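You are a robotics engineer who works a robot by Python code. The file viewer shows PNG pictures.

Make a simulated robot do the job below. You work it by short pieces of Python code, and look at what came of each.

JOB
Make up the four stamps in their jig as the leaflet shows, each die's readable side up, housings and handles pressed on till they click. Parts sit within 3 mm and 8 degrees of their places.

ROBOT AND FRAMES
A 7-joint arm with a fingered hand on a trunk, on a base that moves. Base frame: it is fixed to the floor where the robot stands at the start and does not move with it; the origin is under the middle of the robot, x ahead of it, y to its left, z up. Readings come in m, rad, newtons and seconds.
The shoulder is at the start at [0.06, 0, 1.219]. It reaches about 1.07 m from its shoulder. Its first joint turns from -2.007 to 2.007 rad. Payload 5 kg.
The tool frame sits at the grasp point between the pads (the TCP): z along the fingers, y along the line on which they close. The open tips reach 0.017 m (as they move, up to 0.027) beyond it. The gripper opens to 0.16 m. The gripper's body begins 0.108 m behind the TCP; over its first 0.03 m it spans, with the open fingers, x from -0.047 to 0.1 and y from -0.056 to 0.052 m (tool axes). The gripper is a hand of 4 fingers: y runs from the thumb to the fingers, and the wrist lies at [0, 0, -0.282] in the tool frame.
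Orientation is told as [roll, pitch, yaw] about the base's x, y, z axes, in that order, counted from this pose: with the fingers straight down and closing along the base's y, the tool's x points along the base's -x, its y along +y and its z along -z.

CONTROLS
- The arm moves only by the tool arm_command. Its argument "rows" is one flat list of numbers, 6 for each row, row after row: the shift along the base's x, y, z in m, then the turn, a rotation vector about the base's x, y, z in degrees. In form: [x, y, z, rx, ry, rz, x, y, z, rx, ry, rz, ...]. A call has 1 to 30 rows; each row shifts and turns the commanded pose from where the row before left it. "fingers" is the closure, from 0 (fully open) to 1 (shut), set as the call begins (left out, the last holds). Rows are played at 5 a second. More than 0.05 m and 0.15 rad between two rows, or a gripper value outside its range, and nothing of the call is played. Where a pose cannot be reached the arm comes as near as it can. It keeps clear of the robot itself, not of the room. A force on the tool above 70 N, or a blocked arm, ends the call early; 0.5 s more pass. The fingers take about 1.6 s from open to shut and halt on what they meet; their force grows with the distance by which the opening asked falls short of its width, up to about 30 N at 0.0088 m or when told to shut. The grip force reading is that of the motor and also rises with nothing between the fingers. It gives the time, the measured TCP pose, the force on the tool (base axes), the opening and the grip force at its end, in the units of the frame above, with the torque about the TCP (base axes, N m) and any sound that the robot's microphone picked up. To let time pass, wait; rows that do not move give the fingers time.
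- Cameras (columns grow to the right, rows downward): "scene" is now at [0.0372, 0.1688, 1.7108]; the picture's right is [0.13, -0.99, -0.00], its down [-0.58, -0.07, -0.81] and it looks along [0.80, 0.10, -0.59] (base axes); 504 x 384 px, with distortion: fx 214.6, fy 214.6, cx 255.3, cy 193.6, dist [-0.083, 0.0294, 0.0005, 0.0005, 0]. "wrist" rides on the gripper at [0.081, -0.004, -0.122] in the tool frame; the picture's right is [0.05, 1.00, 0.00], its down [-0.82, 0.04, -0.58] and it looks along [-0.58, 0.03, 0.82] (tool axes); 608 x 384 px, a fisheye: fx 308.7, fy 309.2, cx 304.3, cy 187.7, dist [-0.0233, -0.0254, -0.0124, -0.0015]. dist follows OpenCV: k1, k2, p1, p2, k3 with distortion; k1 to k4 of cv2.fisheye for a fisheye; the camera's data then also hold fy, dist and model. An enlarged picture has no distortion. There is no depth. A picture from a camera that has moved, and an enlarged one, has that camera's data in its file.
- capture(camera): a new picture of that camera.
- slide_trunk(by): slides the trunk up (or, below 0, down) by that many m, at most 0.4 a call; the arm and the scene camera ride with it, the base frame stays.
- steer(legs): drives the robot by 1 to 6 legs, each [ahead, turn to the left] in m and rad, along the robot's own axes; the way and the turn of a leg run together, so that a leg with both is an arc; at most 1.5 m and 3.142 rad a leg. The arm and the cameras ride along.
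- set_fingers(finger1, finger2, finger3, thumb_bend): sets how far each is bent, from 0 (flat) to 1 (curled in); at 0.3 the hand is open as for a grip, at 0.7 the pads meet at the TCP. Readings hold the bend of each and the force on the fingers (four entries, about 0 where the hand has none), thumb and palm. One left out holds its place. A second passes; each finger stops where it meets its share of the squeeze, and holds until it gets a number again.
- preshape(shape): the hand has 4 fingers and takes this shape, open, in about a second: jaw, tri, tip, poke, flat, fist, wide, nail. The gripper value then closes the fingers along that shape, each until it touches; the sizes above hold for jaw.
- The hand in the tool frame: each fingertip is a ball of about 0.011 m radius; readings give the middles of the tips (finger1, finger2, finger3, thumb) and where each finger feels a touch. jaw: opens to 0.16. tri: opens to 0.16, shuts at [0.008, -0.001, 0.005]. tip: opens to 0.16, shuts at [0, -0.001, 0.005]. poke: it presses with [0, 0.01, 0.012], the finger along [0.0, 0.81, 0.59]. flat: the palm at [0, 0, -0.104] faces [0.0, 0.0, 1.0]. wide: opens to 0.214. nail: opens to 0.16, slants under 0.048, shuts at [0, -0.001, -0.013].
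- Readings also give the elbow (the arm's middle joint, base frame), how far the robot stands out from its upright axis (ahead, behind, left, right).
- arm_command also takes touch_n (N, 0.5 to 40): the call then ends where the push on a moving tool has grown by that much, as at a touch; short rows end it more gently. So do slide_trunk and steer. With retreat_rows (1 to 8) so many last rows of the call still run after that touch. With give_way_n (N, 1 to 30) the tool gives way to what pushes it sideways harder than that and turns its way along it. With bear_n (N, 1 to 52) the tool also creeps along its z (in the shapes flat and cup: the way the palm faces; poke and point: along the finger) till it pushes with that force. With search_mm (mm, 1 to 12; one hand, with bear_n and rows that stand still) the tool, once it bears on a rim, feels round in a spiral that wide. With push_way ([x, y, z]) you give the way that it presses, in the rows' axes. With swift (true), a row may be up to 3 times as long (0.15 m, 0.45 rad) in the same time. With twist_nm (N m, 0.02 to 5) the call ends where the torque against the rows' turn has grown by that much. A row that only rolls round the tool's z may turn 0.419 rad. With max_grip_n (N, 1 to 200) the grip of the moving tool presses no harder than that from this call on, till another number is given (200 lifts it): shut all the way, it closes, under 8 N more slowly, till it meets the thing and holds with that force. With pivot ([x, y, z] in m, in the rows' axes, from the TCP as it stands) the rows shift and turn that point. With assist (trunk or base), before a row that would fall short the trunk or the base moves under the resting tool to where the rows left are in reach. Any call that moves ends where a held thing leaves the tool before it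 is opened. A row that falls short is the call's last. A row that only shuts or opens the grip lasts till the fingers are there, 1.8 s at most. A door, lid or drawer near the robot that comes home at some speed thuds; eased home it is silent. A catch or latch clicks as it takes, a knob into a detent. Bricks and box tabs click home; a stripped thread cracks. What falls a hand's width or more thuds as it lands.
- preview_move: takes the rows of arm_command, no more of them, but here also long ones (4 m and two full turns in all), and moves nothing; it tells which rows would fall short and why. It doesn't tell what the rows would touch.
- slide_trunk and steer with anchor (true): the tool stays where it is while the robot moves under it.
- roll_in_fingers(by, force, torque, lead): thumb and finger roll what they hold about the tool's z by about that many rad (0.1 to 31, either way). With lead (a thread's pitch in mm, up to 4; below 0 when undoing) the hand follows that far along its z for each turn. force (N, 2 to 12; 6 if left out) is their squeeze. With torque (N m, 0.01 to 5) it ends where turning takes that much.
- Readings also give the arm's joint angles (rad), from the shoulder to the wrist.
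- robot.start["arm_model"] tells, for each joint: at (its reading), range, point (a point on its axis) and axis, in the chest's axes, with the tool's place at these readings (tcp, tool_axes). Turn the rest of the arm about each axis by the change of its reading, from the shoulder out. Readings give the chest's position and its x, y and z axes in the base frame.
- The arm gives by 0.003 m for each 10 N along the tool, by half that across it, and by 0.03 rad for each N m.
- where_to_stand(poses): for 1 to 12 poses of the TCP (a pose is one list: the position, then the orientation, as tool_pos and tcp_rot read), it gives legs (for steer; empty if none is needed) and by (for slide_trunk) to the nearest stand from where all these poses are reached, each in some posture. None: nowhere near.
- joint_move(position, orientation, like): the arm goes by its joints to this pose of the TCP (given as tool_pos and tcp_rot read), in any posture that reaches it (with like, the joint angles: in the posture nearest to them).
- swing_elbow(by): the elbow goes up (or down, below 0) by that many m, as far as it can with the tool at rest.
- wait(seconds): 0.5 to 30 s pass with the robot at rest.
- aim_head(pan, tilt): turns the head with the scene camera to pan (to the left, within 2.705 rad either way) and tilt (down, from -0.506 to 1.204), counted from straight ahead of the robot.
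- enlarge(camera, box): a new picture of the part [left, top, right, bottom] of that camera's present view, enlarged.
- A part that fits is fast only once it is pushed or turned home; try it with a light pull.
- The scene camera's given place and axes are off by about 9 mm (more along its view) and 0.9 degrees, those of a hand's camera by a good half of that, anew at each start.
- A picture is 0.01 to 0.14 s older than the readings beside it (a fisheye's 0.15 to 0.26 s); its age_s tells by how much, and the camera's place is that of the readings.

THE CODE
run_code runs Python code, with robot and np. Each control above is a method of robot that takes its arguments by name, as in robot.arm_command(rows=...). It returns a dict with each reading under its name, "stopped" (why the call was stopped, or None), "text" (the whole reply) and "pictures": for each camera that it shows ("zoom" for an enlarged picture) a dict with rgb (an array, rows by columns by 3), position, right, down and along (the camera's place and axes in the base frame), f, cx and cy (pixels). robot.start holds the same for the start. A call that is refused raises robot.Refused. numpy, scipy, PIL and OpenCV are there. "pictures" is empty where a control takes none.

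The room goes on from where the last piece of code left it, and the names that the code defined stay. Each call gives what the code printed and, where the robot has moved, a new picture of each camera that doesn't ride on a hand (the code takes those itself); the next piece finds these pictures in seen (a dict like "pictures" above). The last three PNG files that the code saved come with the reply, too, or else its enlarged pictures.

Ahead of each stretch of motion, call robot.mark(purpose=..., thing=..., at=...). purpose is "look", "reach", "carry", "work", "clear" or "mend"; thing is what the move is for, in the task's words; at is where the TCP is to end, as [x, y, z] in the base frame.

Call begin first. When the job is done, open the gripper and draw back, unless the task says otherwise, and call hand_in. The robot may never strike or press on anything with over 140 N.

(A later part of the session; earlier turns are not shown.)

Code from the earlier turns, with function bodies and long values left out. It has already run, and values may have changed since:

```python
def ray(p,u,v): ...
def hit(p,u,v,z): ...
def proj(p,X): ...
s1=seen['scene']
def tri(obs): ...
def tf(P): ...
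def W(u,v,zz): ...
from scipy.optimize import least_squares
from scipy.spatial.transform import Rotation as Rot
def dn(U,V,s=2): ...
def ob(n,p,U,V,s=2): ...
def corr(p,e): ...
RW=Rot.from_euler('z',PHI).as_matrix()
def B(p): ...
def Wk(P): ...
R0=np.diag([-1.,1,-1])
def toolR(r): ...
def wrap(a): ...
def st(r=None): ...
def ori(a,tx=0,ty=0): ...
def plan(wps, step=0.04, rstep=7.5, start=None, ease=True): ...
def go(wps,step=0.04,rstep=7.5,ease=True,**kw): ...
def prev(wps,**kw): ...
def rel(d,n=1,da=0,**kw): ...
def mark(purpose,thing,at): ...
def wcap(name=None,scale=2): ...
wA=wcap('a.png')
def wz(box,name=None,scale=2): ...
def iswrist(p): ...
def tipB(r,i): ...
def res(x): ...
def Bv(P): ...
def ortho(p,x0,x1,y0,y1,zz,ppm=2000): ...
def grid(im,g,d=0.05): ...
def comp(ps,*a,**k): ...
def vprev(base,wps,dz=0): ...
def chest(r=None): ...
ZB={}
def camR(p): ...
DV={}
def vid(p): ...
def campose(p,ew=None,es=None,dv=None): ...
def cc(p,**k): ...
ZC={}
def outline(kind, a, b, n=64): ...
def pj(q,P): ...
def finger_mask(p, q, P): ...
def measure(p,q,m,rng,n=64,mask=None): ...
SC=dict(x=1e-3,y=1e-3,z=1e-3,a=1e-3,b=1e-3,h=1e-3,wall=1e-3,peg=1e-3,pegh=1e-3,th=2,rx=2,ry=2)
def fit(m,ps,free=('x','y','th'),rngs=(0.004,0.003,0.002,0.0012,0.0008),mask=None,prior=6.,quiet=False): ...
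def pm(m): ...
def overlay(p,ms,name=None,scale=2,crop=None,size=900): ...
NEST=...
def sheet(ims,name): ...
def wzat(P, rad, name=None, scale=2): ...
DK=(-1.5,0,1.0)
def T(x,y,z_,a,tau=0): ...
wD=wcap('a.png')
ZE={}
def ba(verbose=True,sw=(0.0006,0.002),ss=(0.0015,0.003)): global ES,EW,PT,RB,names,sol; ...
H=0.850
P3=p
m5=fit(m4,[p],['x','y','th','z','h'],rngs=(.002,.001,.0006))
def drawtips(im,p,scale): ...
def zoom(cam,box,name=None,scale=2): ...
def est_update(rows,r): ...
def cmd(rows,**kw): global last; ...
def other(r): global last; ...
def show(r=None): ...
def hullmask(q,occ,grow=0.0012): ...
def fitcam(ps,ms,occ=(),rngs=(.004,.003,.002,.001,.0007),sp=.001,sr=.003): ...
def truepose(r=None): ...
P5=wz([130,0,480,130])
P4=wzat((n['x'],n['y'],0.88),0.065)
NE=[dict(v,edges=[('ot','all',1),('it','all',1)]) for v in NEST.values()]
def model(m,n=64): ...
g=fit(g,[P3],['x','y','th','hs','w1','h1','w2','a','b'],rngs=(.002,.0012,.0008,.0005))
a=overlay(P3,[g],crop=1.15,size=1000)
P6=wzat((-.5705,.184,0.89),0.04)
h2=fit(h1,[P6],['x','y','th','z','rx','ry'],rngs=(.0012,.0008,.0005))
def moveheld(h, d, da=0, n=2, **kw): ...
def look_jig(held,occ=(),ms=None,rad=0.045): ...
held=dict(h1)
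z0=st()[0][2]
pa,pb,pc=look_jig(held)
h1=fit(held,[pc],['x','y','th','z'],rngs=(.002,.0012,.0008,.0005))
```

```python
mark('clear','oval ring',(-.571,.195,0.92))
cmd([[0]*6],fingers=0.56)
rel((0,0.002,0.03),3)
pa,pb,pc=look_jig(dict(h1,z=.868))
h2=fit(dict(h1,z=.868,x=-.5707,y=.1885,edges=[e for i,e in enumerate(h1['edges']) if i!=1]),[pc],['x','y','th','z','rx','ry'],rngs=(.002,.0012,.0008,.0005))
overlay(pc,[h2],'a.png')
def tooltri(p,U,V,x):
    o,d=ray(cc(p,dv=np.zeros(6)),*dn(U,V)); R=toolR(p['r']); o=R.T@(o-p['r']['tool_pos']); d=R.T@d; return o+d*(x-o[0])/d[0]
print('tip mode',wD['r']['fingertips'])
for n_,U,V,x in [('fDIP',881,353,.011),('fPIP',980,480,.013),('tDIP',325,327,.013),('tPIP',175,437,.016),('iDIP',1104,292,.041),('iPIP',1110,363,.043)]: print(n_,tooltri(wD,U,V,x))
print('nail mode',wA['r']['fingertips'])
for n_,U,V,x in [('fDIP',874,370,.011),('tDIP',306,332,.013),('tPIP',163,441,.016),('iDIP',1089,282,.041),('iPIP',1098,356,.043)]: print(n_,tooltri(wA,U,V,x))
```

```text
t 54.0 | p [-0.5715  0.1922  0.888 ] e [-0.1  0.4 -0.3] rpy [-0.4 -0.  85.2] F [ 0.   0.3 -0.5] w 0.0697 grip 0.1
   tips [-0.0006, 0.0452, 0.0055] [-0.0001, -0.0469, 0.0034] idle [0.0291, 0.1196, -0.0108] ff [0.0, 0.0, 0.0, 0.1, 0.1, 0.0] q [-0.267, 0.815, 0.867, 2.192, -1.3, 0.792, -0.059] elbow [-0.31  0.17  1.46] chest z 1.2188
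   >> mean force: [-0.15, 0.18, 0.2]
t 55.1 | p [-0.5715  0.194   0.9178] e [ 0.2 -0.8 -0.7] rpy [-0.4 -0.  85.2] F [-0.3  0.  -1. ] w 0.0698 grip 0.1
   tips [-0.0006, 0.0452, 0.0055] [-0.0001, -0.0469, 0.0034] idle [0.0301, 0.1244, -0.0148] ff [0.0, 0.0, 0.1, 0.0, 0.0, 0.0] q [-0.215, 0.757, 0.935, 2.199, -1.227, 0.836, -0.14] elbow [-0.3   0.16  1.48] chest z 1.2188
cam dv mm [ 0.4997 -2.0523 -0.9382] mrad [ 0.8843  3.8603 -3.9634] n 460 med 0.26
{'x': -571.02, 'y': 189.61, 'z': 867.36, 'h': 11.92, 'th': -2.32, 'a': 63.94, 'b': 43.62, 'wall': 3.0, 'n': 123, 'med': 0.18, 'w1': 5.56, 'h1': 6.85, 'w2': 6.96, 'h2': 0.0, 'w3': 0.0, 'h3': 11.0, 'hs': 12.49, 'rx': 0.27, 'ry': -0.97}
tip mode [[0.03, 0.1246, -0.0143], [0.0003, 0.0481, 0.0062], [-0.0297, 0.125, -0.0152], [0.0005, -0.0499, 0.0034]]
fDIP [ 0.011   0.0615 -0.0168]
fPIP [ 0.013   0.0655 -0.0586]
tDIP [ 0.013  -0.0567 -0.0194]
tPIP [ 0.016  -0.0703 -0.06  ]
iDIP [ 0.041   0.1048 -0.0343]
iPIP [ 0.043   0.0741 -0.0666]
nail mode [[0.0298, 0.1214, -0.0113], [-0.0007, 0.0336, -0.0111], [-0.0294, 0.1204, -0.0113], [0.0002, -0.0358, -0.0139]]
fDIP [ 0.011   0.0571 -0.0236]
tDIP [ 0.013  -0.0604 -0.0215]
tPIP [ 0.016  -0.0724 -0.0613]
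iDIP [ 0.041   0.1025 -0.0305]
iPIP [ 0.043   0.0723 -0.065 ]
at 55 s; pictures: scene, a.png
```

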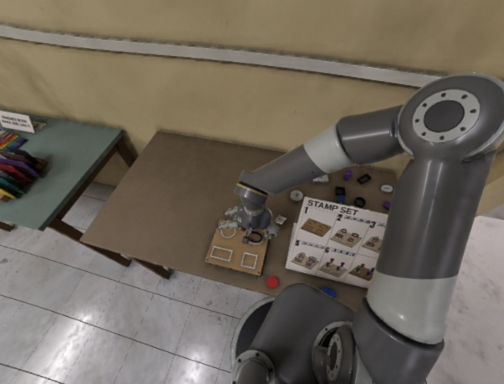

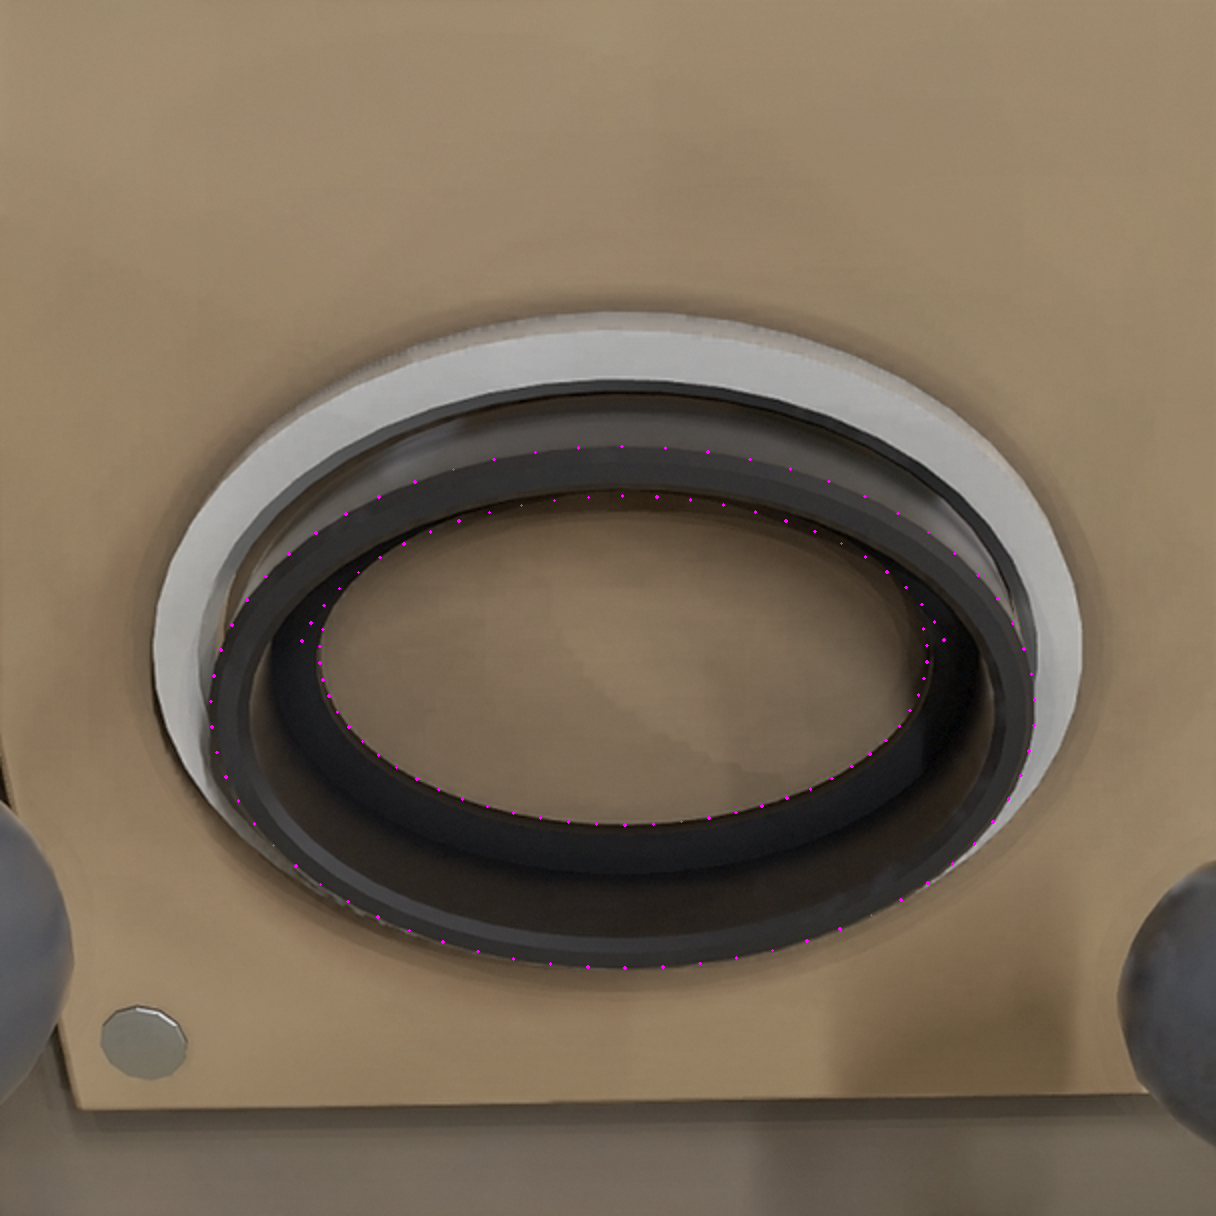

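```python
PLACED={'ring_ov':h2}; RG=dict(h2)
def mk(kind,x,y,th,a,b,h,z=None): return dict(kind=kind,x=x,y=y,th=th,a=a,b=b,h=h,z=H if z is None else z)
OBJ=dict(
 ring_sq=mk('r',-.2445,.4975,3.9,.042,0,.012),ring_ro=mk('e',-.156,.4595,0,.048,0,.012),ring_re=mk('r',-.1305,.598,45.4,.066,.032,.012),
 die_sq=mk('r',-.487,.295,-13,.034,0,.006),die_re=mk('r',-.439,.517,30,.058,.024,.006),die_ov=mk('e',-.029,.567,15,.056,.036,.006),die_ro=mk('e',-.167,.378,25,.04,0,.006),
 pad_sq=mk('r',-.032,.473,-32,.034,0,.008),pad_re=mk('r',-.076,.356,63,.058,.024,.008),pad_ov=mk('e',-.277,.049,5,.056,.036,.008),pad_ro=mk('e',-.4725,.043,0,.04,0,.008),
 hou_ov=mk('e',-.5762,.4468,-5,.072,.052,.018),hou_ro=mk('e',-.4353,.4237,0,.056,0,.018),hou_re=mk('r',-.341,.548,14,.074,.04,.018),hou_sq=mk('r',-.335,.40,-15,.05,0,.018),
 han_re=mk('e',-.661,.348,0,.033,0,.05),han_sq=mk('e',-.2191,.5811,0,.033,0,.05),han_ov=mk('e',-.249,.430,0,.033,0,.05),han_ro=mk('e',-.085,.04,0,.033,0,.05),
 jig=mk('r',-.6232,.144,-.45,.21,.18,.018))
for k,v in NEST.items(): OBJ['nest_'+k]=mk(v['kind'],v['x'],v['y'],v['th'],v['a'],v['b'],.005,.868)
OBJ['ring_ov']=mk('e',-.571,.1893,-2,.064,.044,.012,.868)
def sdist(o,P):
    d=(P[:,:2]-[o['x'],o['y']])@Rot.from_euler('z',o['th'],degrees=True).as_matrix()[:2,:2]; a=o['a']/2; b=(o['b'] or o['a'])/2
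    if o['kind']=='r':
        q=np.abs(d)-[a,b]; hd=np.linalg.norm(np.maximum(q,0),axis=1)+np.minimum(q.max(1),0)
    else:
        k0=np.linalg.norm(d/[a,b],axis=1); k1=np.linalg.norm(d/[a*a,b*b],axis=1)+1e-9; hd=k0*(k0-1)/k1
    vd=P[:,2]-o['z']-o['h']; return np.hypot(np.maximum(hd,0),np.maximum(vd,0))+np.minimum(np.maximum(hd,vd),0)
LEAF=np.array([[-.435,.104,.855],[-.010,.098,.855],[-.0096,.2462,1.115],[-.4313,.2551,1.115]])
s_,t_=np.meshgrid(np.linspace(0,1,60),np.linspace(0,1,45)); s_=s_.ravel()[:,None]; t_=t_.ravel()[:,None]
LP=(LEAF[0]*(1-s_)+LEAF[1]*s_)*(1-t_)+(LEAF[3]*(1-s_)+LEAF[2]*s_)*t_
LP=np.r_[LP,np.c_[-.36+.28*s_,.28-.06*t_,.853+.2*t_],np.c_[-.43+.42*s_,.1+.195*t_,.853+0*t_]]
from scipy.spatial import cKDTree
LT=cKDTree(LP)
def hand(w,shape='tip',idle=0.):
    yf=w/2+.0105; k=.075-w; S=[]
    def chain(pts,tag):
        for (a,ra),(b,rb) in zip(pts[:-1],pts[1:]):
            for t in np.linspace(0,1,5): S.append((*(np.array(a)*(1-t)+np.array(b)*t),ra*(1-t)+rb*t,tag))
    if shape=='tip':
        chain([((0,yf,.0065),.012),((0,yf+.0134+k*.1,-.017),.013),((0,.0655-k*.15,-.059),.016),((0,.04,-.112),.016)],0)
        chain([((0,-yf-.002,.005),.0135),((0,-yf-.009-k*.1,-.019),.016),((0,-.07+k*.15,-.06),.019),((0,-.04,-.115),.018)],1)
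    else:
        chain([((0,yf,-.011),.0115),((0,yf+.0235,-.0236),.013),((0,.066,-.062),.016),((0,.04,-.112),.016)],0)
        chain([((0,-yf-.001,-.014),.0125),((0,-yf-.026,-.0215),.014),((0,-.073,-.061),.019),((0,-.04,-.115),.018)],1)
    for x in (-.03,.03): chain([((x,.125-.025*idle,-.015+.0175*idle),.012),((x,.105-.015*idle,-.034+.009*idle),.013),((x,.074,-.067),.015),((x*.9,.04,-.112),.015)],2)
    S+=[(0,0,-.15,.058,3),(0,-.04,-.14,.036,3),(.025,.035,-.125,.03,3),(-.025,.035,-.125,.03,3),(.085,0,-.125,.024,4),(-.062,0,-.17,.025,3),(0,0,-.21,.04,5),(0,0,-.245,.045,5),(0,0,-.282,.06,5)]
    return np.array(S)
TAG=['finger','thumb','idle','body','cam','wrist']
def clear(pose,w,shape='tip',idle=0.,skip=(),top=3):
    pose=np.r_[pose,np.zeros(6-len(pose))]; S=hand(w,shape,idle); P=ori(*pose[3:]).apply(S[:,:3]@R0)+pose[:3]; out=[]
    ds={n:sdist(o,P) for n,o in OBJ.items() if n not in skip}; ds['leaf']=LT.query(P)[0]; ds['wall']=.686-P[:,1]
    for n,d in ds.items():
        d=d-S[:,3]; i=d.argmin(); out.append((round(d[i]*1e3,1),n,TAG[int(S[i,4])]))
    return [(float(a),b,c) for a,b,c in sorted(out)[:top]]
def scan(n,z_,w,angles,shape='tip',idle=1.):
    o=OBJ[n]
    for a in angles: print(n,round(a),clear((o['x'],o['y'],z_,a),w,shape,0,skip=(n,),top=2),'| shut',clear((o['x'],o['y'],z_,a),w-.01,shape,idle,skip=(n,),top=1))
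scan('ring_sq',.8695,.052,3.9+np.array([-180,-90,0,90]))
scan('ring_re',.8695,.042,45.4+np.array([-180,0])); scan('ring_re',.8695,.076,45.4+np.array([-90,90]))
scan('ring_ro',.8695,.058,np.arange(-180,180,20))
```

```text
ring_sq -176 [(-14.9, 'han_ov', 'finger'), (7.2, 'han_sq', 'thumb')] | shut [(-12.1, 'han_ov', 'finger')]
ring_sq -86 [(16.6, 'ring_ro', 'idle'), (28.9, 'ring_re', 'idle')] | shut [(-7.0, 'ring_ro', 'idle')]
ring_sq 4 [(-16.1, 'han_ov', 'thumb'), (-5.3, 'han_sq', 'idle')] | shut [(-18.5, 'han_sq', 'idle')]
ring_sq 94 [(4.5, 'hou_re', 'idle'), (23.9, 'hou_sq', 'idle')] | shut [(-6.7, 'hou_re', 'idle')]
ring_re -135 [(3.5, 'wall', 'cam'), (19.7, 'pad_sq', 'idle')] | shut [(-1.0, 'die_ov', 'idle')]
ring_re 45 [(-33.1, 'wall', 'idle'), (32.3, 'han_sq', 'idle')] | shut [(-15.6, 'wall', 'idle')]
ring_re -45 [(-34.1, 'wall', 'idle'), (19.4, 'han_sq', 'thumb')] | shut [(-16.3, 'wall', 'idle')]
ring_re 135 [(5.4, 'han_sq', 'idle'), (13.1, 'ring_sq', 'idle')] | shut [(-4.3, 'han_sq', 'idle')]
ring_ro -180 [(11.3, 'die_ro', 'finger'), (25.2, 'pad_re', 'idle')] | shut [(0.8, 'die_ro', 'idle')]
ring_ro -160 [(14.5, 'pad_re', 'idle'), (18.8, 'die_ro', 'finger')] | shut [(1.8, 'die_ro', 'idle')]
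ring_ro -140 [(14.7, 'pad_re', 'idle'), (25.6, 'ring_sq', 'thumb')] | shut [(6.0, 'pad_re', 'idle')]
ring_ro -120 [(14.5, 'pad_re', 'idle'), (15.6, 'ring_sq', 'thumb')] | shut [(0.0, 'pad_re', 'idle')]
ring_ro -100 [(12.8, 'ring_sq', 'thumb'), (14.5, 'pad_sq', 'idle')] | shut [(-3.0, 'pad_sq', 'idle')]
ring_ro -80 [(7.7, 'han_ov', 'thumb'), (14.5, 'pad_sq', 'idle')] | shut [(6.0, 'pad_sq', 'idle')]
ring_ro -60 [(9.6, 'han_ov', 'thumb'), (14.6, 'pad_sq', 'idle')] | shut [(-0.2, 'pad_sq', 'idle')]
ring_ro -40 [(19.7, 'die_ro', 'thumb'), (20.2, 'die_ov', 'idle')] | shut [(13.7, 'ring_re', 'idle')]
ring_ro -20 [(10.5, 'ring_re', 'idle'), (10.7, 'die_ro', 'thumb')] | shut [(-4.9, 'ring_re', 'idle')]
ring_ro 0 [(4.4, 'han_sq', 'idle'), (9.6, 'die_ro', 'thumb')] | shut [(3.1, 'ring_re', 'idle')]
ring_ro 20 [(-12.1, 'han_sq', 'idle'), (11.2, 'ring_re', 'idle')] | shut [(2.4, 'ring_re', 'idle')]
ring_ro 40 [(-19.8, 'han_sq', 'idle'), (17.1, 'ring_sq', 'idle')] | shut [(-7.0, 'ring_sq', 'idle')]
ring_ro 60 [(14.4, 'ring_sq', 'idle'), (14.8, 'han_sq', 'idle')] | shut [(-7.0, 'ring_sq', 'idle')]
ring_ro 80 [(-4.7, 'han_ov', 'idle'), (11.7, 'ring_sq', 'idle')] | shut [(-13.9, 'han_ov', 'idle')]
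ring_ro 100 [(-8.7, 'han_ov', 'idle'), (19.3, 'ring_sq', 'idle')] | shut [(-11.8, 'han_ov', 'idle')]
ring_ro 120 [(-12.0, 'han_ov', 'idle'), (18.5, 'hou_sq', 'idle')] | shut [(-19.9, 'han_ov', 'idle')]
ring_ro 140 [(2.1, 'han_ov', 'idle'), (21.5, 'die_ro', 'finger')] | shut [(-6.0, 'han_ov', 'idle')]
ring_ro 160 [(12.4, 'die_ro', 'finger'), (30.3, 'han_ov', 'idle')] | shut [(-0.5, 'die_ro', 'idle')]
at 55 s; pictures: none, as the robot has not moved
```

```python
def check(wps,w,shape='tip',idle=0.,skip=(),preview=True,**kw):
    rows,Q=plan(wps,**kw); worst={}
    Qd=np.concatenate([np.linspace(a,b,4,endpoint=False) for a,b in zip(Q[:-1],Q[1:])]+[Q[-1:]])
    for q in Qd:
        for d,n,t in clear(q,w,shape,idle,skip,top=4):
            if n not in worst or d<worst[n][0]: worst[n]=(d,t,np.round(q[:4],3).tolist())
    print(len(rows),'rows;',sorted(worst.items(),key=lambda kv:kv[1][0])[:4])
    if preview: print(robot.preview_move(rows=[float(x) for x in rows[:30].ravel()])['text'].split('\n')[0])
o=OBJ['ring_ro']
mark('reach','round ring',(o['x'],o['y'],0.8695))
other(robot.slide_trunk(by=0.06))
wp=[(-.56,.33,.985,60),(-.47,.43,.98,20),(-.28,.47,.965,-25),(-.17,.462,.94,-40),(o['x'],o['y'],.90,-40)]
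check(wp,.06,skip=('ring_ro',))
print('wall',[Wk(hit(cc(s1),u,v,0)) for u,v in [(376,250),(376,280)]])
```

```text
t 56.4 | p [-0.5715  0.194   0.9774] e [-0.1 -0.1 59.6] rpy [-0.4 -0.  85.2] F [0.8 0.2 0.4] w 0.0698 grip 0.0
   tips [-0.0006, 0.0452, 0.0055] [-0.0001, -0.0469, 0.0034] idle [0.0301, 0.1244, -0.0148] ff [0.1, 0.0, 0.0, 0.0, 0.0, 0.0] q [-0.215, 0.759, 0.937, 2.197, -1.229, 0.841, -0.14] elbow [-0.3   0.16  1.54] chest z 1.2782
21 rows; [('han_ov', (31.2, 'thumb', [-0.181, 0.463, 0.942, -38.823])), ('die_ro', (36.7, 'thumb', [-0.156, 0.459, 0.9, -40.0])), ('ring_re', (45.8, 'idle', [-0.156, 0.459, 0.9, -40.0])), ('die_ov', (48.9, 'idle', [-0.156, 0.459, 0.9, -40.0]))]
every row is in reach
wall [array([0.0388, 0.6974, 0.    ]), array([0.2665, 0.6963, 0.    ])]
at 56 s; pictures: scene
```

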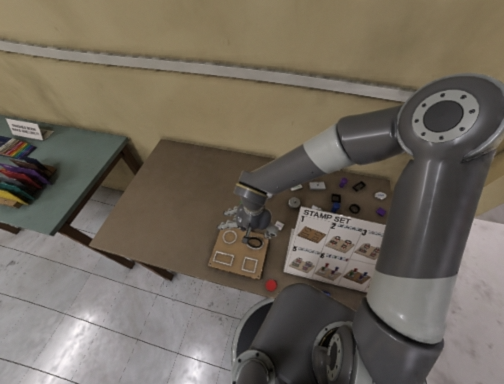

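```python
go(wp,fingers=0.63)
def ringmodel(o):
    g=dict(RG); g.update(kind=o['kind'],x=o['x'],y=o['y'],z=o['z'],th=o['th'],a=o['a'],b=o['b'],rx=0.,ry=0.,hs=.0122,w1=.003,h1=.0113,w2=.0068)
    g['edges']=[((0,'hs',1),'back',DK),((0,0.0,1),'front',-1),(('w1','h1',-1),'back',DK),(('w2',0.,-1),'front',DK),((0,'hs',1),'front',DK)]
    return g
p=wzat((o['x'],o['y'],H+.005),0.06); P1=p
g=ringmodel(o); g0=fit(dict(g,edges=g['edges'][:2]),[p],['x','y'],rngs=(.006,.004,.003,.002))
g=fit(dict(g0,edges=g['edges']),[p],['x','y','a','hs'],rngs=(.002,.001,.0006)); overlay(p,[g],'a.png'); wcap('b.png');
```

```text
t 61.0 | p [-0.1562  0.4597  0.8997] e [-0.4  0.4 -0.5] rpy [ -0.  -0. -40.] F [ 0.3  0.4 -0.2] w 0.0585 grip 0.1
   tips [-0.0004, 0.04, 0.0075] [0.0007, -0.0418, 0.0031] idle [0.0302, 0.1248, -0.0151] ff [0.1, 0.0, 0.0, 0.0, 0.1, 0.0] q [0.264, 1.014, 0.482, 1.559, -0.857, 0.855, 0.677] elbow [-0.12  0.18  1.45] chest z 1.2784
{'x': -158.57, 'y': 460.1, 'z': 850.0, 'h': 11.92, 'th': 0, 'a': 48.0, 'b': 0, 'wall': 3.0, 'n': 60, 'med': 0.42, 'w1': 3.0, 'h1': 11.3, 'w2': 6.8, 'h2': 0.0, 'w3': 0.0, 'h3': 11.0, 'hs': 12.2, 'rx': 0.0, 'ry': 0.0}
{'x': -158.78, 'y': 460.19, 'z': 850.0, 'h': 11.92, 'th': 0, 'a': 47.52, 'b': 0, 'wall': 3.0, 'n': 124, 'med': 0.2, 'w1': 3.0, 'h1': 11.3, 'w2': 6.8, 'h2': 0.0, 'w3': 0.0, 'h3': 11.0, 'hs': 12.91, 'rx': 0.0, 'ry': 0.0}
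at 61 s; pictures: scene, a.png, b.png
```

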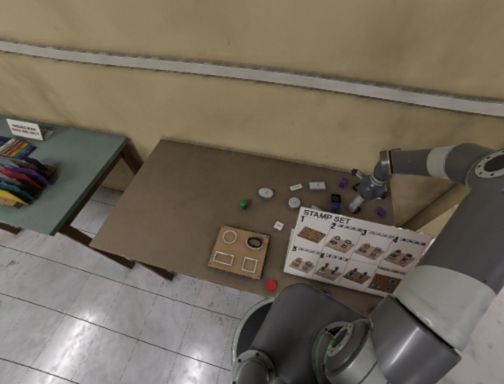

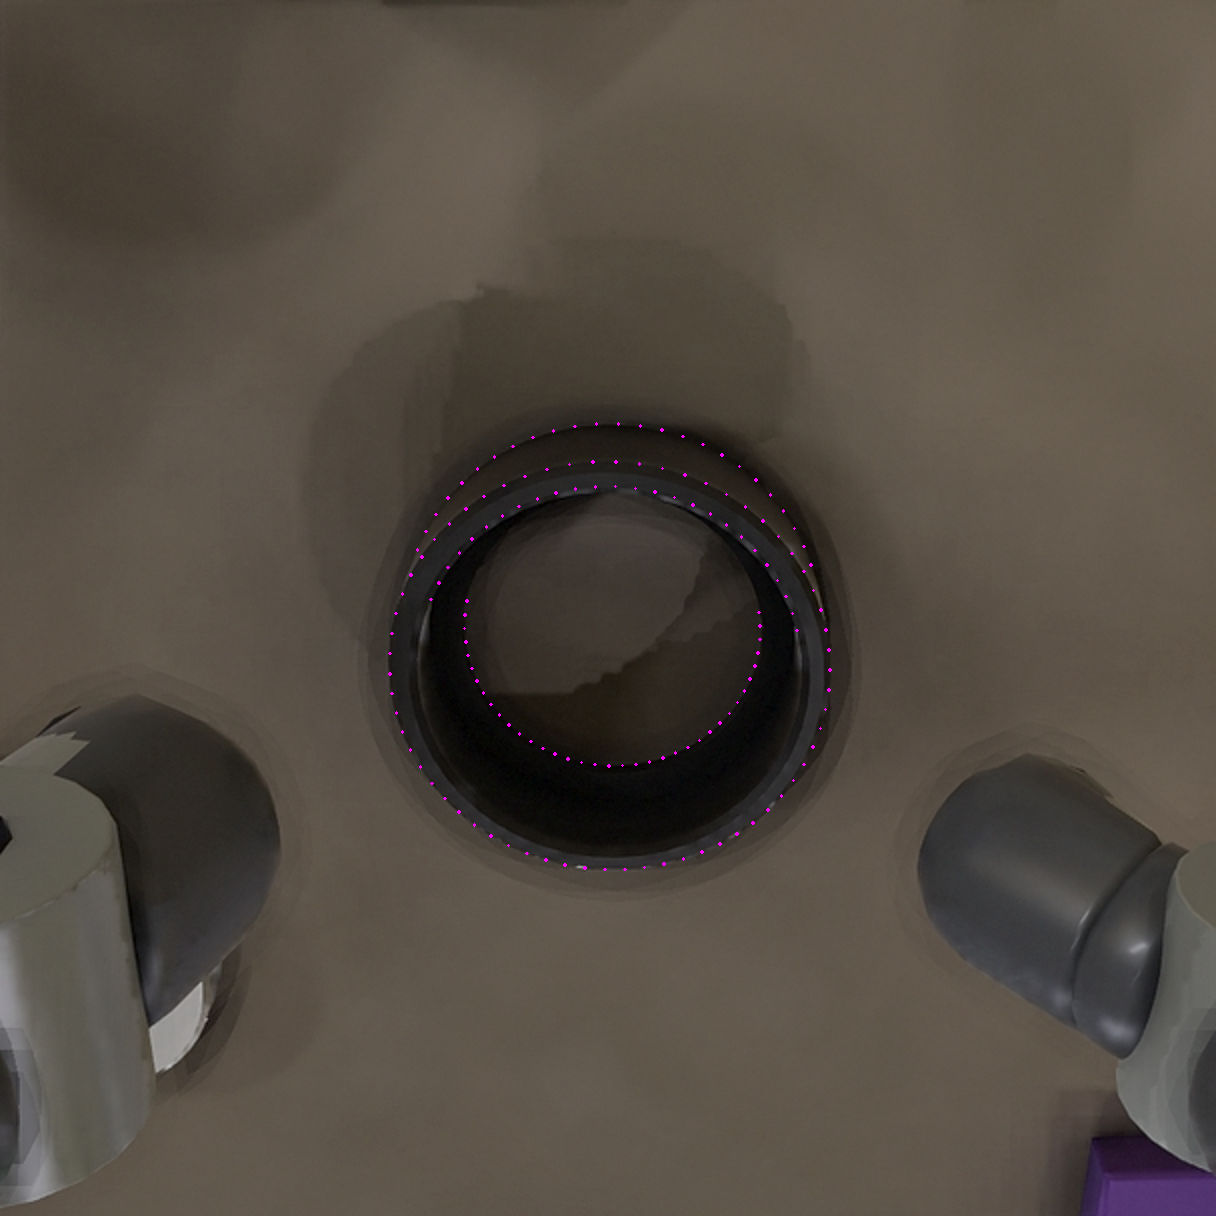

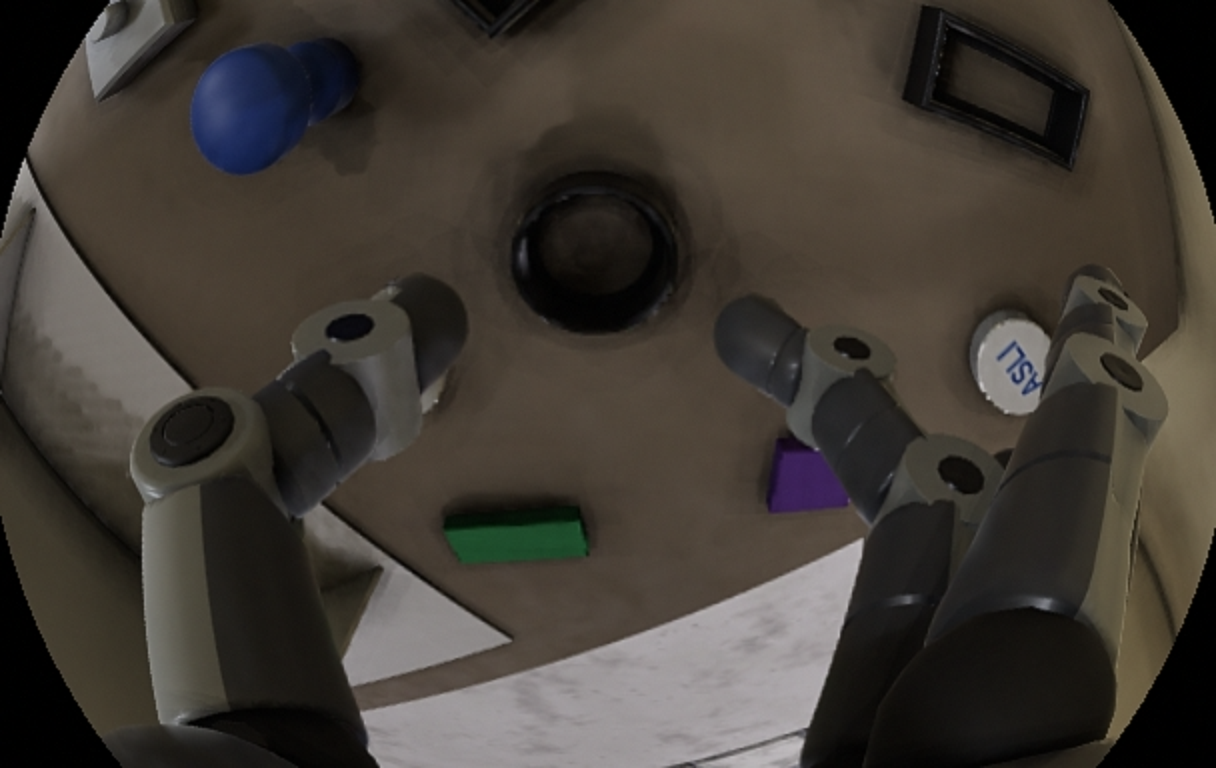

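```python
ZJ=zoom('scene',[198,218,282,282],'b.png')
ZF=zoom('scene',[232,168,316,232])
go([(g['x'],g['y'],.879,-40),(g['x'],g['y'],.870,-40)],step=0.008,touch_n=3)
cmd([[0]*6],fingers=0.77,max_grip_n=5)
p=wzat((g['x'],g['y'],H+.005),0.05)
g2=fit(g,[p],['x','y','z'],rngs=(.003,.002,.001,.0006)); overlay(p,[g2],'a.png',scale=1.5)
```

```text
t 62.8 | p [-0.1588  0.4602  0.8707] e [-0.   0.2  1.9] rpy [ -0.  -0. -40.] F [ 0.  -0.4 -0.4] w 0.0585 grip 0.1
   tips [-0.0004, 0.04, 0.0075] [0.0007, -0.0418, 0.0031] idle [0.0302, 0.1248, -0.0151] ff [0.0, 0.0, 0.1, 0.1, 0.0, 0.0] q [0.243, 1.063, 0.457, 1.541, -0.862, 0.81, 0.703] elbow [-0.12  0.19  1.44] chest z 1.2784
t 64.1 | p [-0.1588  0.4604  0.8709] e [0.  0.5 0.7] rpy [ -0.   -0.1 -40. ] F [-0.3  0.7 -0.2] w 0.0421 grip 4.8
   tips [0.0003, 0.0302, 0.0059] [-0.0001, -0.0353, 0.0043] idle [0.0305, 0.1102, -0.003] ff [0.0, 4.4, 0.0, 0.0, 4.1, 0.0] q [0.243, 1.065, 0.457, 1.539, -0.862, 0.81, 0.703] elbow [-0.13  0.19  1.43] chest z 1.2784
   >> mean force: [0.18, -0.06, 0.15]
   >> touch: [-, [-0.0002, 0.022, 0.0079], -, [0.0011, -0.0253, 0.0075]]
{'x': -160.94, 'y': 458.66, 'z': 850.56, 'h': 11.92, 'th': 0, 'a': 47.52, 'b': 0, 'wall': 3.0, 'n': 103, 'med': 0.31, 'w1': 3.0, 'h1': 11.3, 'w2': 6.8, 'h2': 0.0, 'w3': 0.0, 'h3': 11.0, 'hs': 12.91, 'rx': 0.0, 'ry': 0.0}
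at 64 s; pictures: scene, b.png, a.png
```

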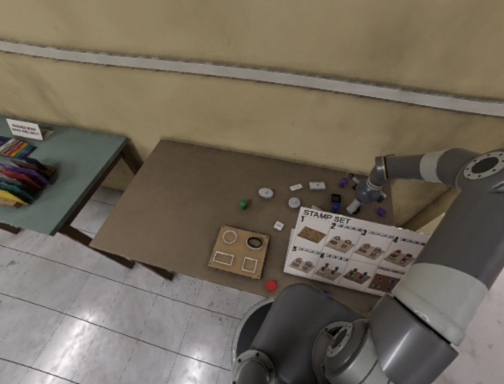

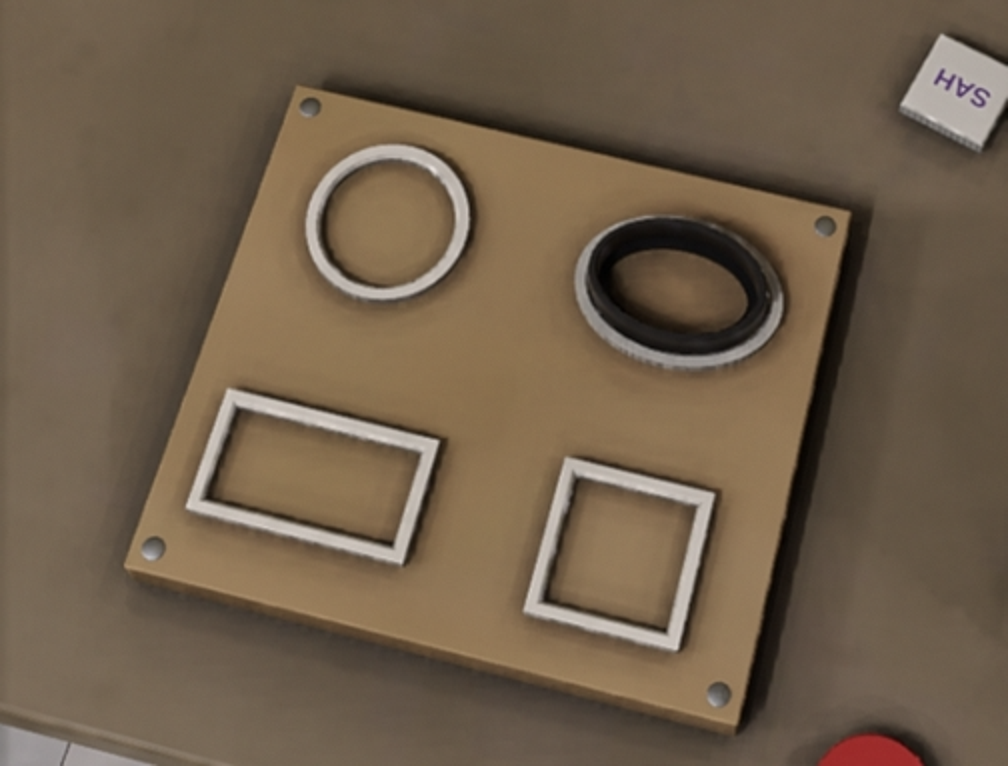

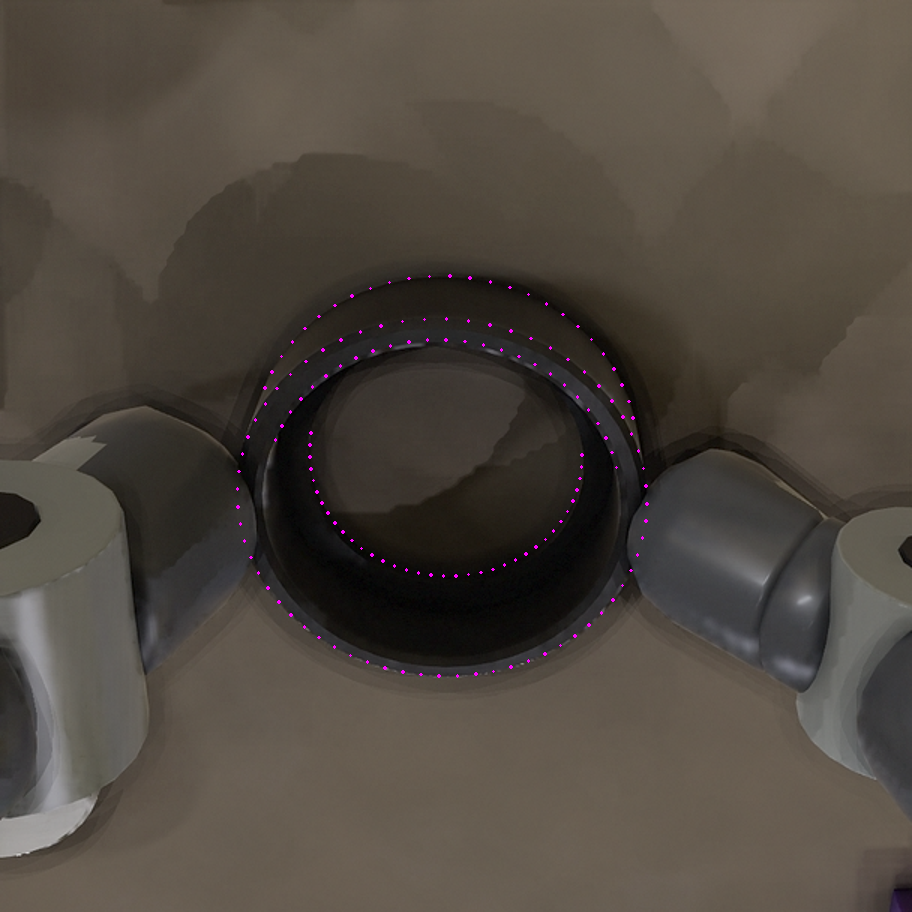

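```python
def grab(h):
    p,R=truepose(); global HELD
    HELD=dict(m=dict(h),off=R.inv().apply(np.array([h['x'],h['y'],h['z']])-p),R=R.inv()*ori(h['th'],h.get('rx',0),h.get('ry',0)))
    print('in hand',HELD['off']*1e3,HELD['R'].as_euler('xyz',degrees=True))
def heldnow():
    p,R=truepose(); h=dict(HELD['m']); c=p+R.apply(HELD['off']); Rh=R*HELD['R']
    zt=Rh.apply([0,0,1]); ax=np.cross([0,0,1],zt); s=np.linalg.norm(ax); tv=np.degrees(ax/max(s,1e-9)*np.arcsin(s))
    h.update(x=c[0],y=c[1],z=c[2],th=(Rot.from_rotvec(-tv,degrees=True)*Rh).as_euler('xyz',degrees=True)[2],rx=tv[0],ry=tv[1]); return h
def tcpfor(x,y,z_,a,tau=0):
    t=T(0,0,0,a,tau); c=np.array([x,y,z_])-ori(*t[3:]).apply(HELD['off']); return T(*c,a,tau)
grab(g2); OBJ.pop('ring_ro'); n=NEST['ro']
e=tcpfor(n['x'],n['y'],.881,45)
wp=[(-.159,.4604,.90,-40),(-.19,.465,.955,-38),(-.30,.47,.975,-25),(-.48,.42,.975,5),(-.62,.28,.955,35),(e[0]+.004,e[1]+.005,.922,44),e]
check(wp,.044,idle=1)
mark('carry','round ring',e); go(wp)
held=heldnow(); OCC=[OBJ['ring_ov']]
pa,pb,pc=look_jig(held,OCC); held=heldnow()
h1=fit(held,[pc],['x','y','z'],rngs=(.003,.002,.0012,.0008,.0005))
h2=fit(h1,[pc],['x','y','z','rx','ry'],rngs=(.0012,.0008,.0005))
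overlay(pc,[h2,NE[3]],'a.png'); overlay(pa,NE,'b.png'); pm(n)
```

```text
in hand [ -0.5928  -2.6861 -20.3539] [ 0.0541  0.0644 40.0148]
21 rows; [('nest_ro', (10.0, 'thumb', [-0.679, 0.192, 0.901, 45.0])), ('ring_re', (11.5, 'idle', [-0.159, 0.46, 0.871, -40.015])), ('jig', (14.9, 'thumb', [-0.679, 0.192, 0.901, 45.0])), ('han_ov', (23.4, 'thumb', [-0.159, 0.46, 0.871, -40.015]))]
every row is in reach
t 68.7 | p [-0.6785  0.1919  0.9008] e [ 1.8  0.4 -1.3] rpy [-0.   0.1 45. ] F [-0.4  0.2 -0.5] w 0.0421 grip 5.0
   tips [0.0003, 0.0302, 0.0059] [-0.0001, -0.0353, 0.0043] idle [0.0313, 0.1011, 0.0013] ff [0.0, 4.0, 0.1, 0.0, 3.7, 0.1] q [-0.595, 0.955, 0.714, 1.937, -1.225, 0.777, 0.677] elbow [-0.42  0.19  1.48] chest z 1.2782
   >> touch: [-, [0.0013, 0.0218, 0.0083], -, [0.0012, -0.0246, 0.0084]]
cam dv mm [ 1.0576 -0.8071  1.5835] mrad [ 0.4442  4.5339 -2.8952] n 343 med 0.33
{'x': -676.29, 'y': 189.02, 'z': 881.7, 'h': 11.92, 'th': np.float64(84.87), 'a': 47.52, 'b': 0, 'wall': 3.0, 'n': 105, 'med': 0.33, 'w1': 3.0, 'h1': 11.3, 'w2': 6.8, 'h2': 0.0, 'w3': 0.0, 'h3': 11.0, 'hs': 12.91, 'rx': np.float64(-0.12), 'ry': np.float64(0.38)}
{'x': -676.29, 'y': 188.97, 'z': 881.71, 'h': 11.92, 'th': np.float64(84.87), 'a': 47.52, 'b': 0, 'wall': 3.0, 'n': 111, 'med': 0.34, 'w1': 3.0, 'h1': 11.3, 'w2': 6.8, 'h2': 0.0, 'w3': 0.0, 'h3': 11.0, 'hs': 12.91, 'rx': 0.5, 'ry': 0.57}
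{'x': -677.73, 'y': 189.4, 'z': 868.0, 'h': 4.9, 'th': 0, 'a': 58.3, 'b': 0, 'wall': 4.97, 'n': 260, 'med': 0.31}
at 69 s; pictures: scene, a.png, b.png
```

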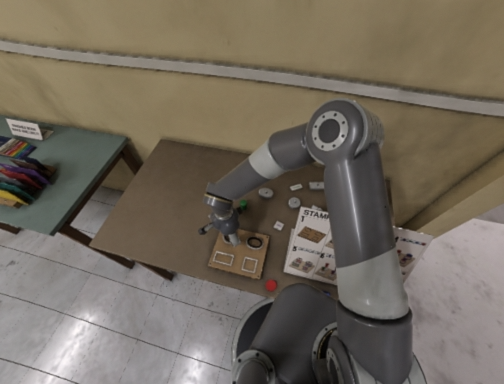

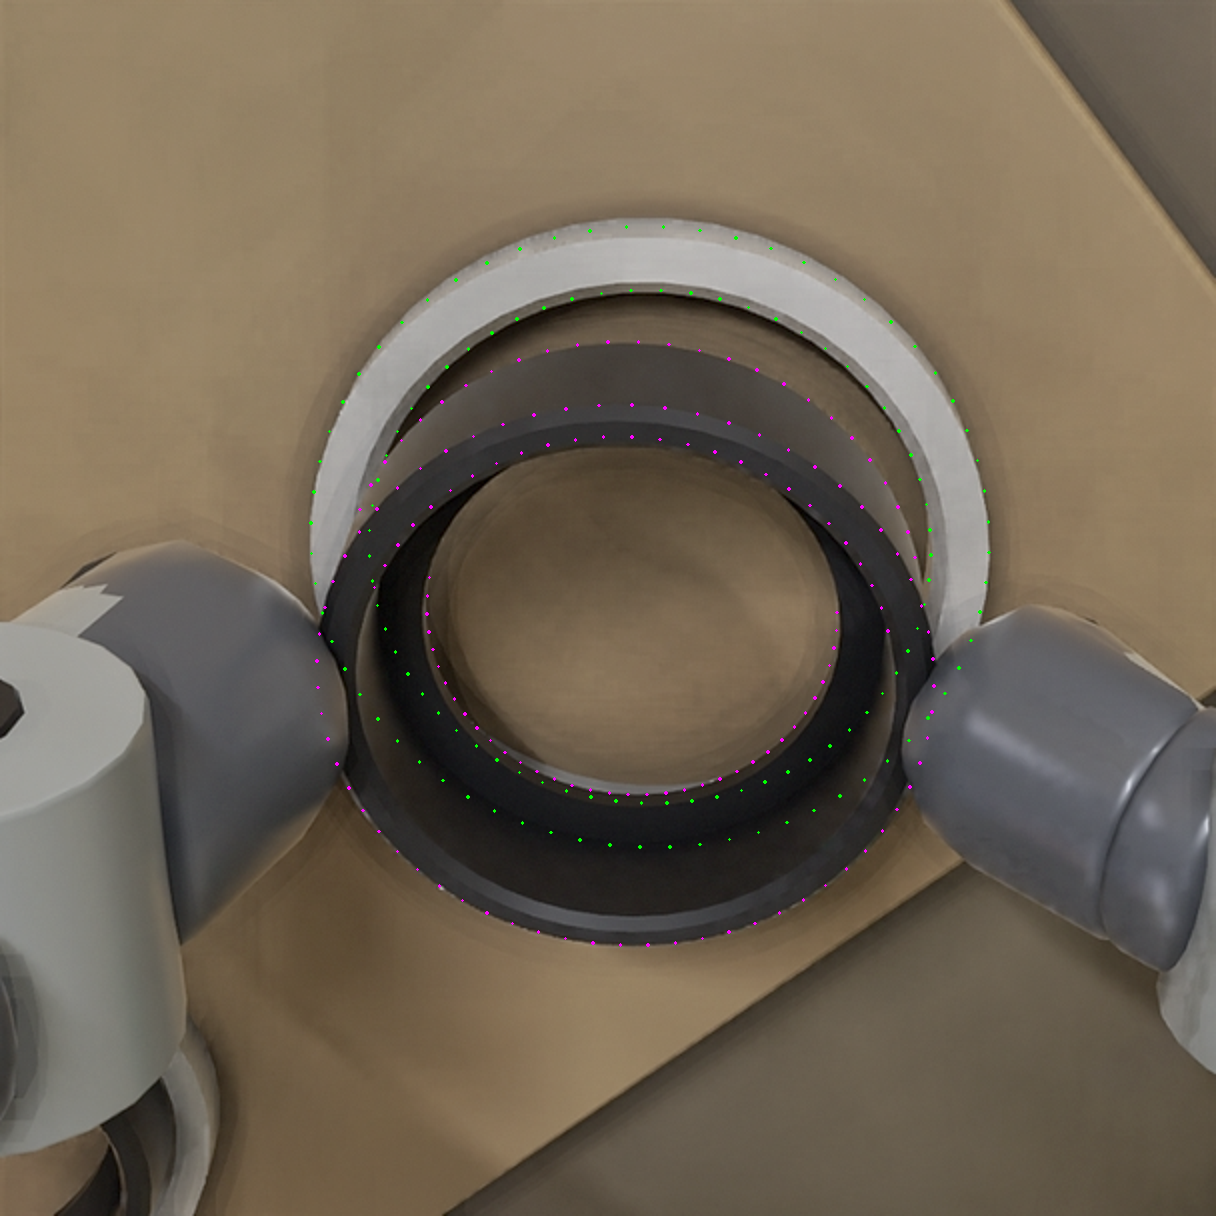

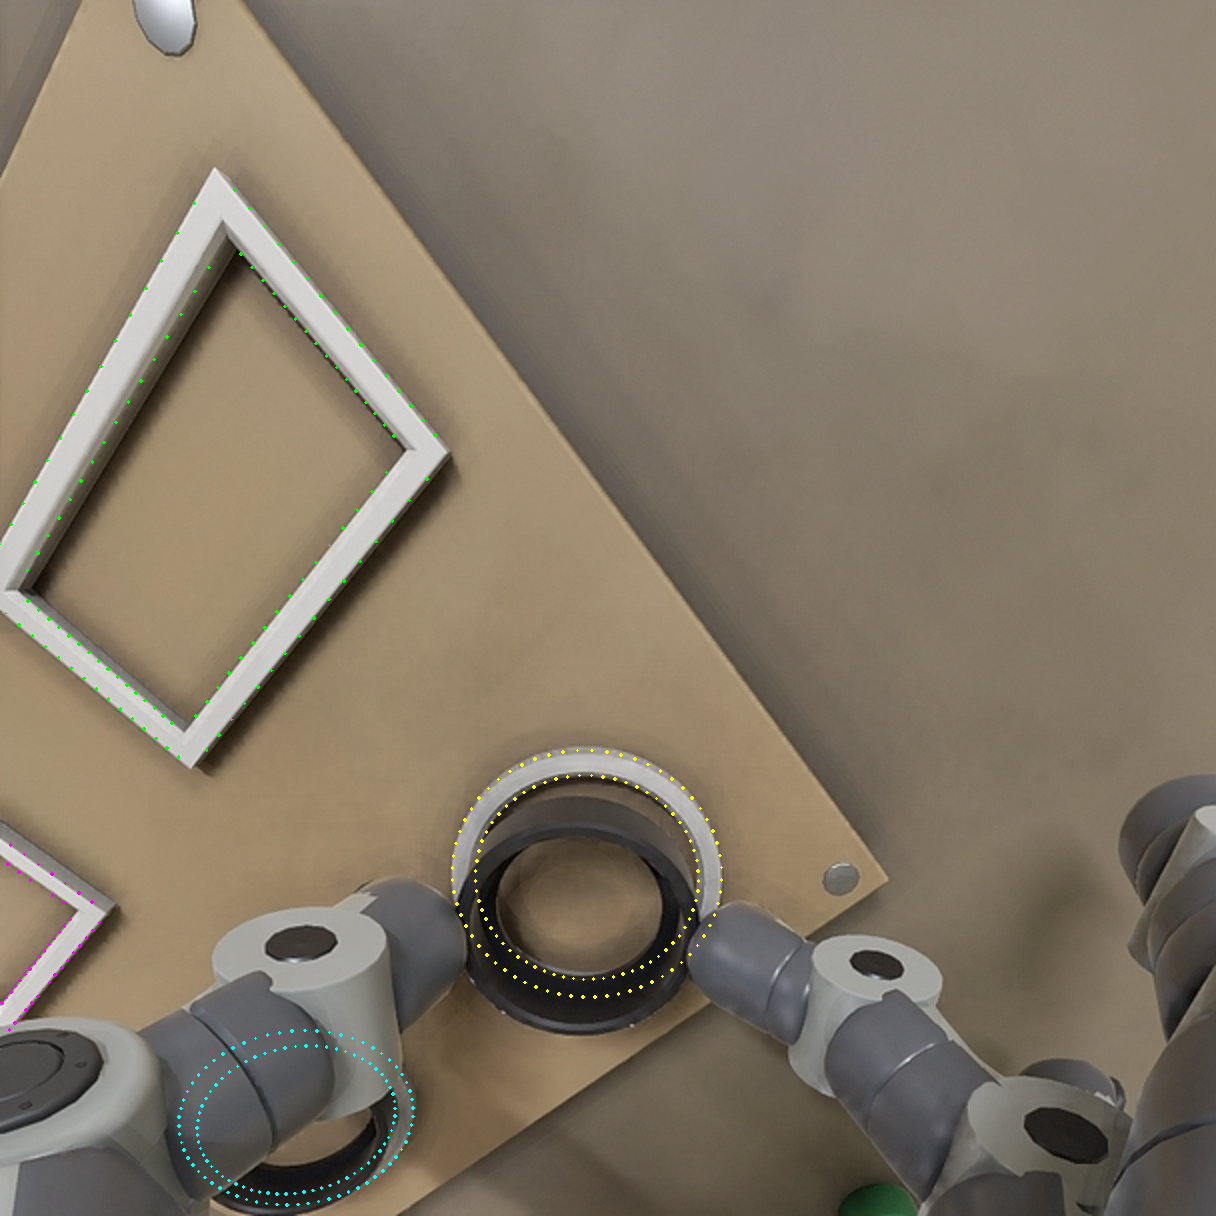

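```python
SC['ch']=1e-3
def nest_edges(): return [((0,'h',1),'all',1),(('wall','ch',-1),'all',1)]
N2={k:dict(v,ch=.0034,wall=.005,edges=nest_edges()) for k,v in NEST.items()}
VIEWS=[([ZB['a']],[]),([ZC['a']],[]),([ZE['a'],ZE['b']],[]),([P4,P5],[dict(RG,x=-.5701,y=.1833,z=.886,h=.0125,rx=0,ry=0)]),([pa,pb,pc],[dict(h2,h=.0125),OBJ['ring_ov']])]
def joint(VIEWS,N,rngs=(.001,.0007,.0005,.0004)):
    ks=list(N); par=[(k,f) for k in ks for f in ['x','y','a']+(['b'] if N[k]['b'] else [])]; sh=['th','wall','ch']
    vs=[vid(ps[0]) for ps,_ in VIEWS]; sc=np.r_[[.001]*3,[.003]*3]
    def unpack(x):
        M={k:dict(N[k]) for k in ks}
        for (k,f),v in zip(par,x): M[k][f]=v*1e-3
        for f,v in zip(sh,x[len(par):]):
            for k in ks: M[k][f]=v*SC[f]
        return M,x[len(par)+len(sh):].reshape(-1,6)*sc
    x=np.r_[[N[k][f]*1e3 for k,f in par],[N['sq'][f]/SC[f] for f in sh],np.concatenate([DV.get(v,np.zeros(6))/sc for v in vs])]; x0=x.copy()
    for rng in rngs:
        M,D=unpack(x); obs=[]
        for (ps,occ),dv in zip(VIEWS,D):
            for p in ps:
                q=cc(p,dv=dv); mk_=hullmask(q,occ); obs.append([measure(p,q,M[k],rng,mask=mk_) for k in ks])
        def f(x):
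            M,D=unpack(x); E=[model(M[k]) for k in ks]; out=[]; i=0
            for (ps,occ),dv in zip(VIEWS,D):
                for p in ps:
                    q=cc(p,dv=dv)
                    for e,Mm in zip(E,obs[i]):
                        for k,ii,tg,nn,w in Mm:
                            if len(ii): out.append(((pj(q,e[k][0][ii])-tg)*nn).sum(1)*w)
                    i+=1
            return np.concatenate(out+[(D/sc).ravel(),(x-x0)[:len(par)+3]/2])
        s=least_squares(f,x,loss='cauchy',f_scale=0.6,max_nfev=8); x=s.x
    M,D=unpack(x)
    for v,d in zip(vs,D): DV[v]=d; print(v,d[:3]@RW*1e3,d[3:]@RW*1e3)
    for k in ks: pm(M[k])
    print(np.median(np.abs(s.fun))); return M
N2=joint(VIEWS,N2)
NE=list(N2.values())
h1=fit(h1,[pc],['x','y','z'],rngs=(.002,.0012,.0008,.0005))
overlay(pc,[h1,NE[3]],'a.png'); overlay(ZE['a'],NE,'b.png');
```

```text
('w', 23.3) [-0.816   0.4327  0.536 ] [-0.1267 -1.2838  0.598 ]
('w', 33.5) [ 0.635   0.9017 -1.1099] [-1.3803 -1.9533  1.4556]
('w', 43.5) [-0.5946 -0.0526  1.3637] [ 1.2797 -2.1753 -1.4686]
('w', 50.0) [-0.6464 -2.566  -0.4492] [ 0.1481 -1.9091 -0.6554]
('w', 68.7) [ 0.5003 -0.5546  0.2857] [-2.4063 -4.5851 -0.346 ]
{'x': np.float64(-568.4), 'y': np.float64(96.59), 'z': 868.0, 'h': 4.9, 'th': np.float64(-0.49), 'a': np.float64(52.18), 'b': 0, 'wall': np.float64(4.73), 'n': 261, 'med': 0.3, 'ch': np.float64(3.67)}
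{'x': np.float64(-675.63), 'y': np.float64(97.51), 'z': 868.0, 'h': 4.9, 'th': np.float64(-0.49), 'a': np.float64(76.17), 'b': np.float64(42.1), 'wall': np.float64(4.73), 'n': 175, 'med': 0.09, 'ch': np.float64(3.67)}
{'x': np.float64(-570.61), 'y': np.float64(188.84), 'z': 868.0, 'h': 4.9, 'th': np.float64(-0.49), 'a': np.float64(74.13), 'b': np.float64(54.15), 'wall': np.float64(4.73), 'n': 262, 'med': 0.41, 'ch': np.float64(3.67)}
{'x': np.float64(-677.81), 'y': np.float64(189.72), 'z': 868.0, 'h': 4.9, 'th': np.float64(-0.49), 'a': np.float64(58.09), 'b': 0, 'wall': np.float64(4.73), 'n': 260, 'med': 0.31, 'ch': np.float64(3.67)}
0.1179220250120291
{'x': -676.79, 'y': 188.97, 'z': 880.84, 'h': 11.92, 'th': np.float64(84.87), 'a': 47.52, 'b': 0, 'wall': 3.0, 'n': 105, 'med': 0.49, 'w1': 3.0, 'h1': 11.3, 'w2': 6.8, 'h2': 0.0, 'w3': 0.0, 'h3': 11.0, 'hs': 12.91, 'rx': np.float64(-0.12), 'ry': np.float64(0.38)}
at 69 s; pictures: a.png, b.png
```

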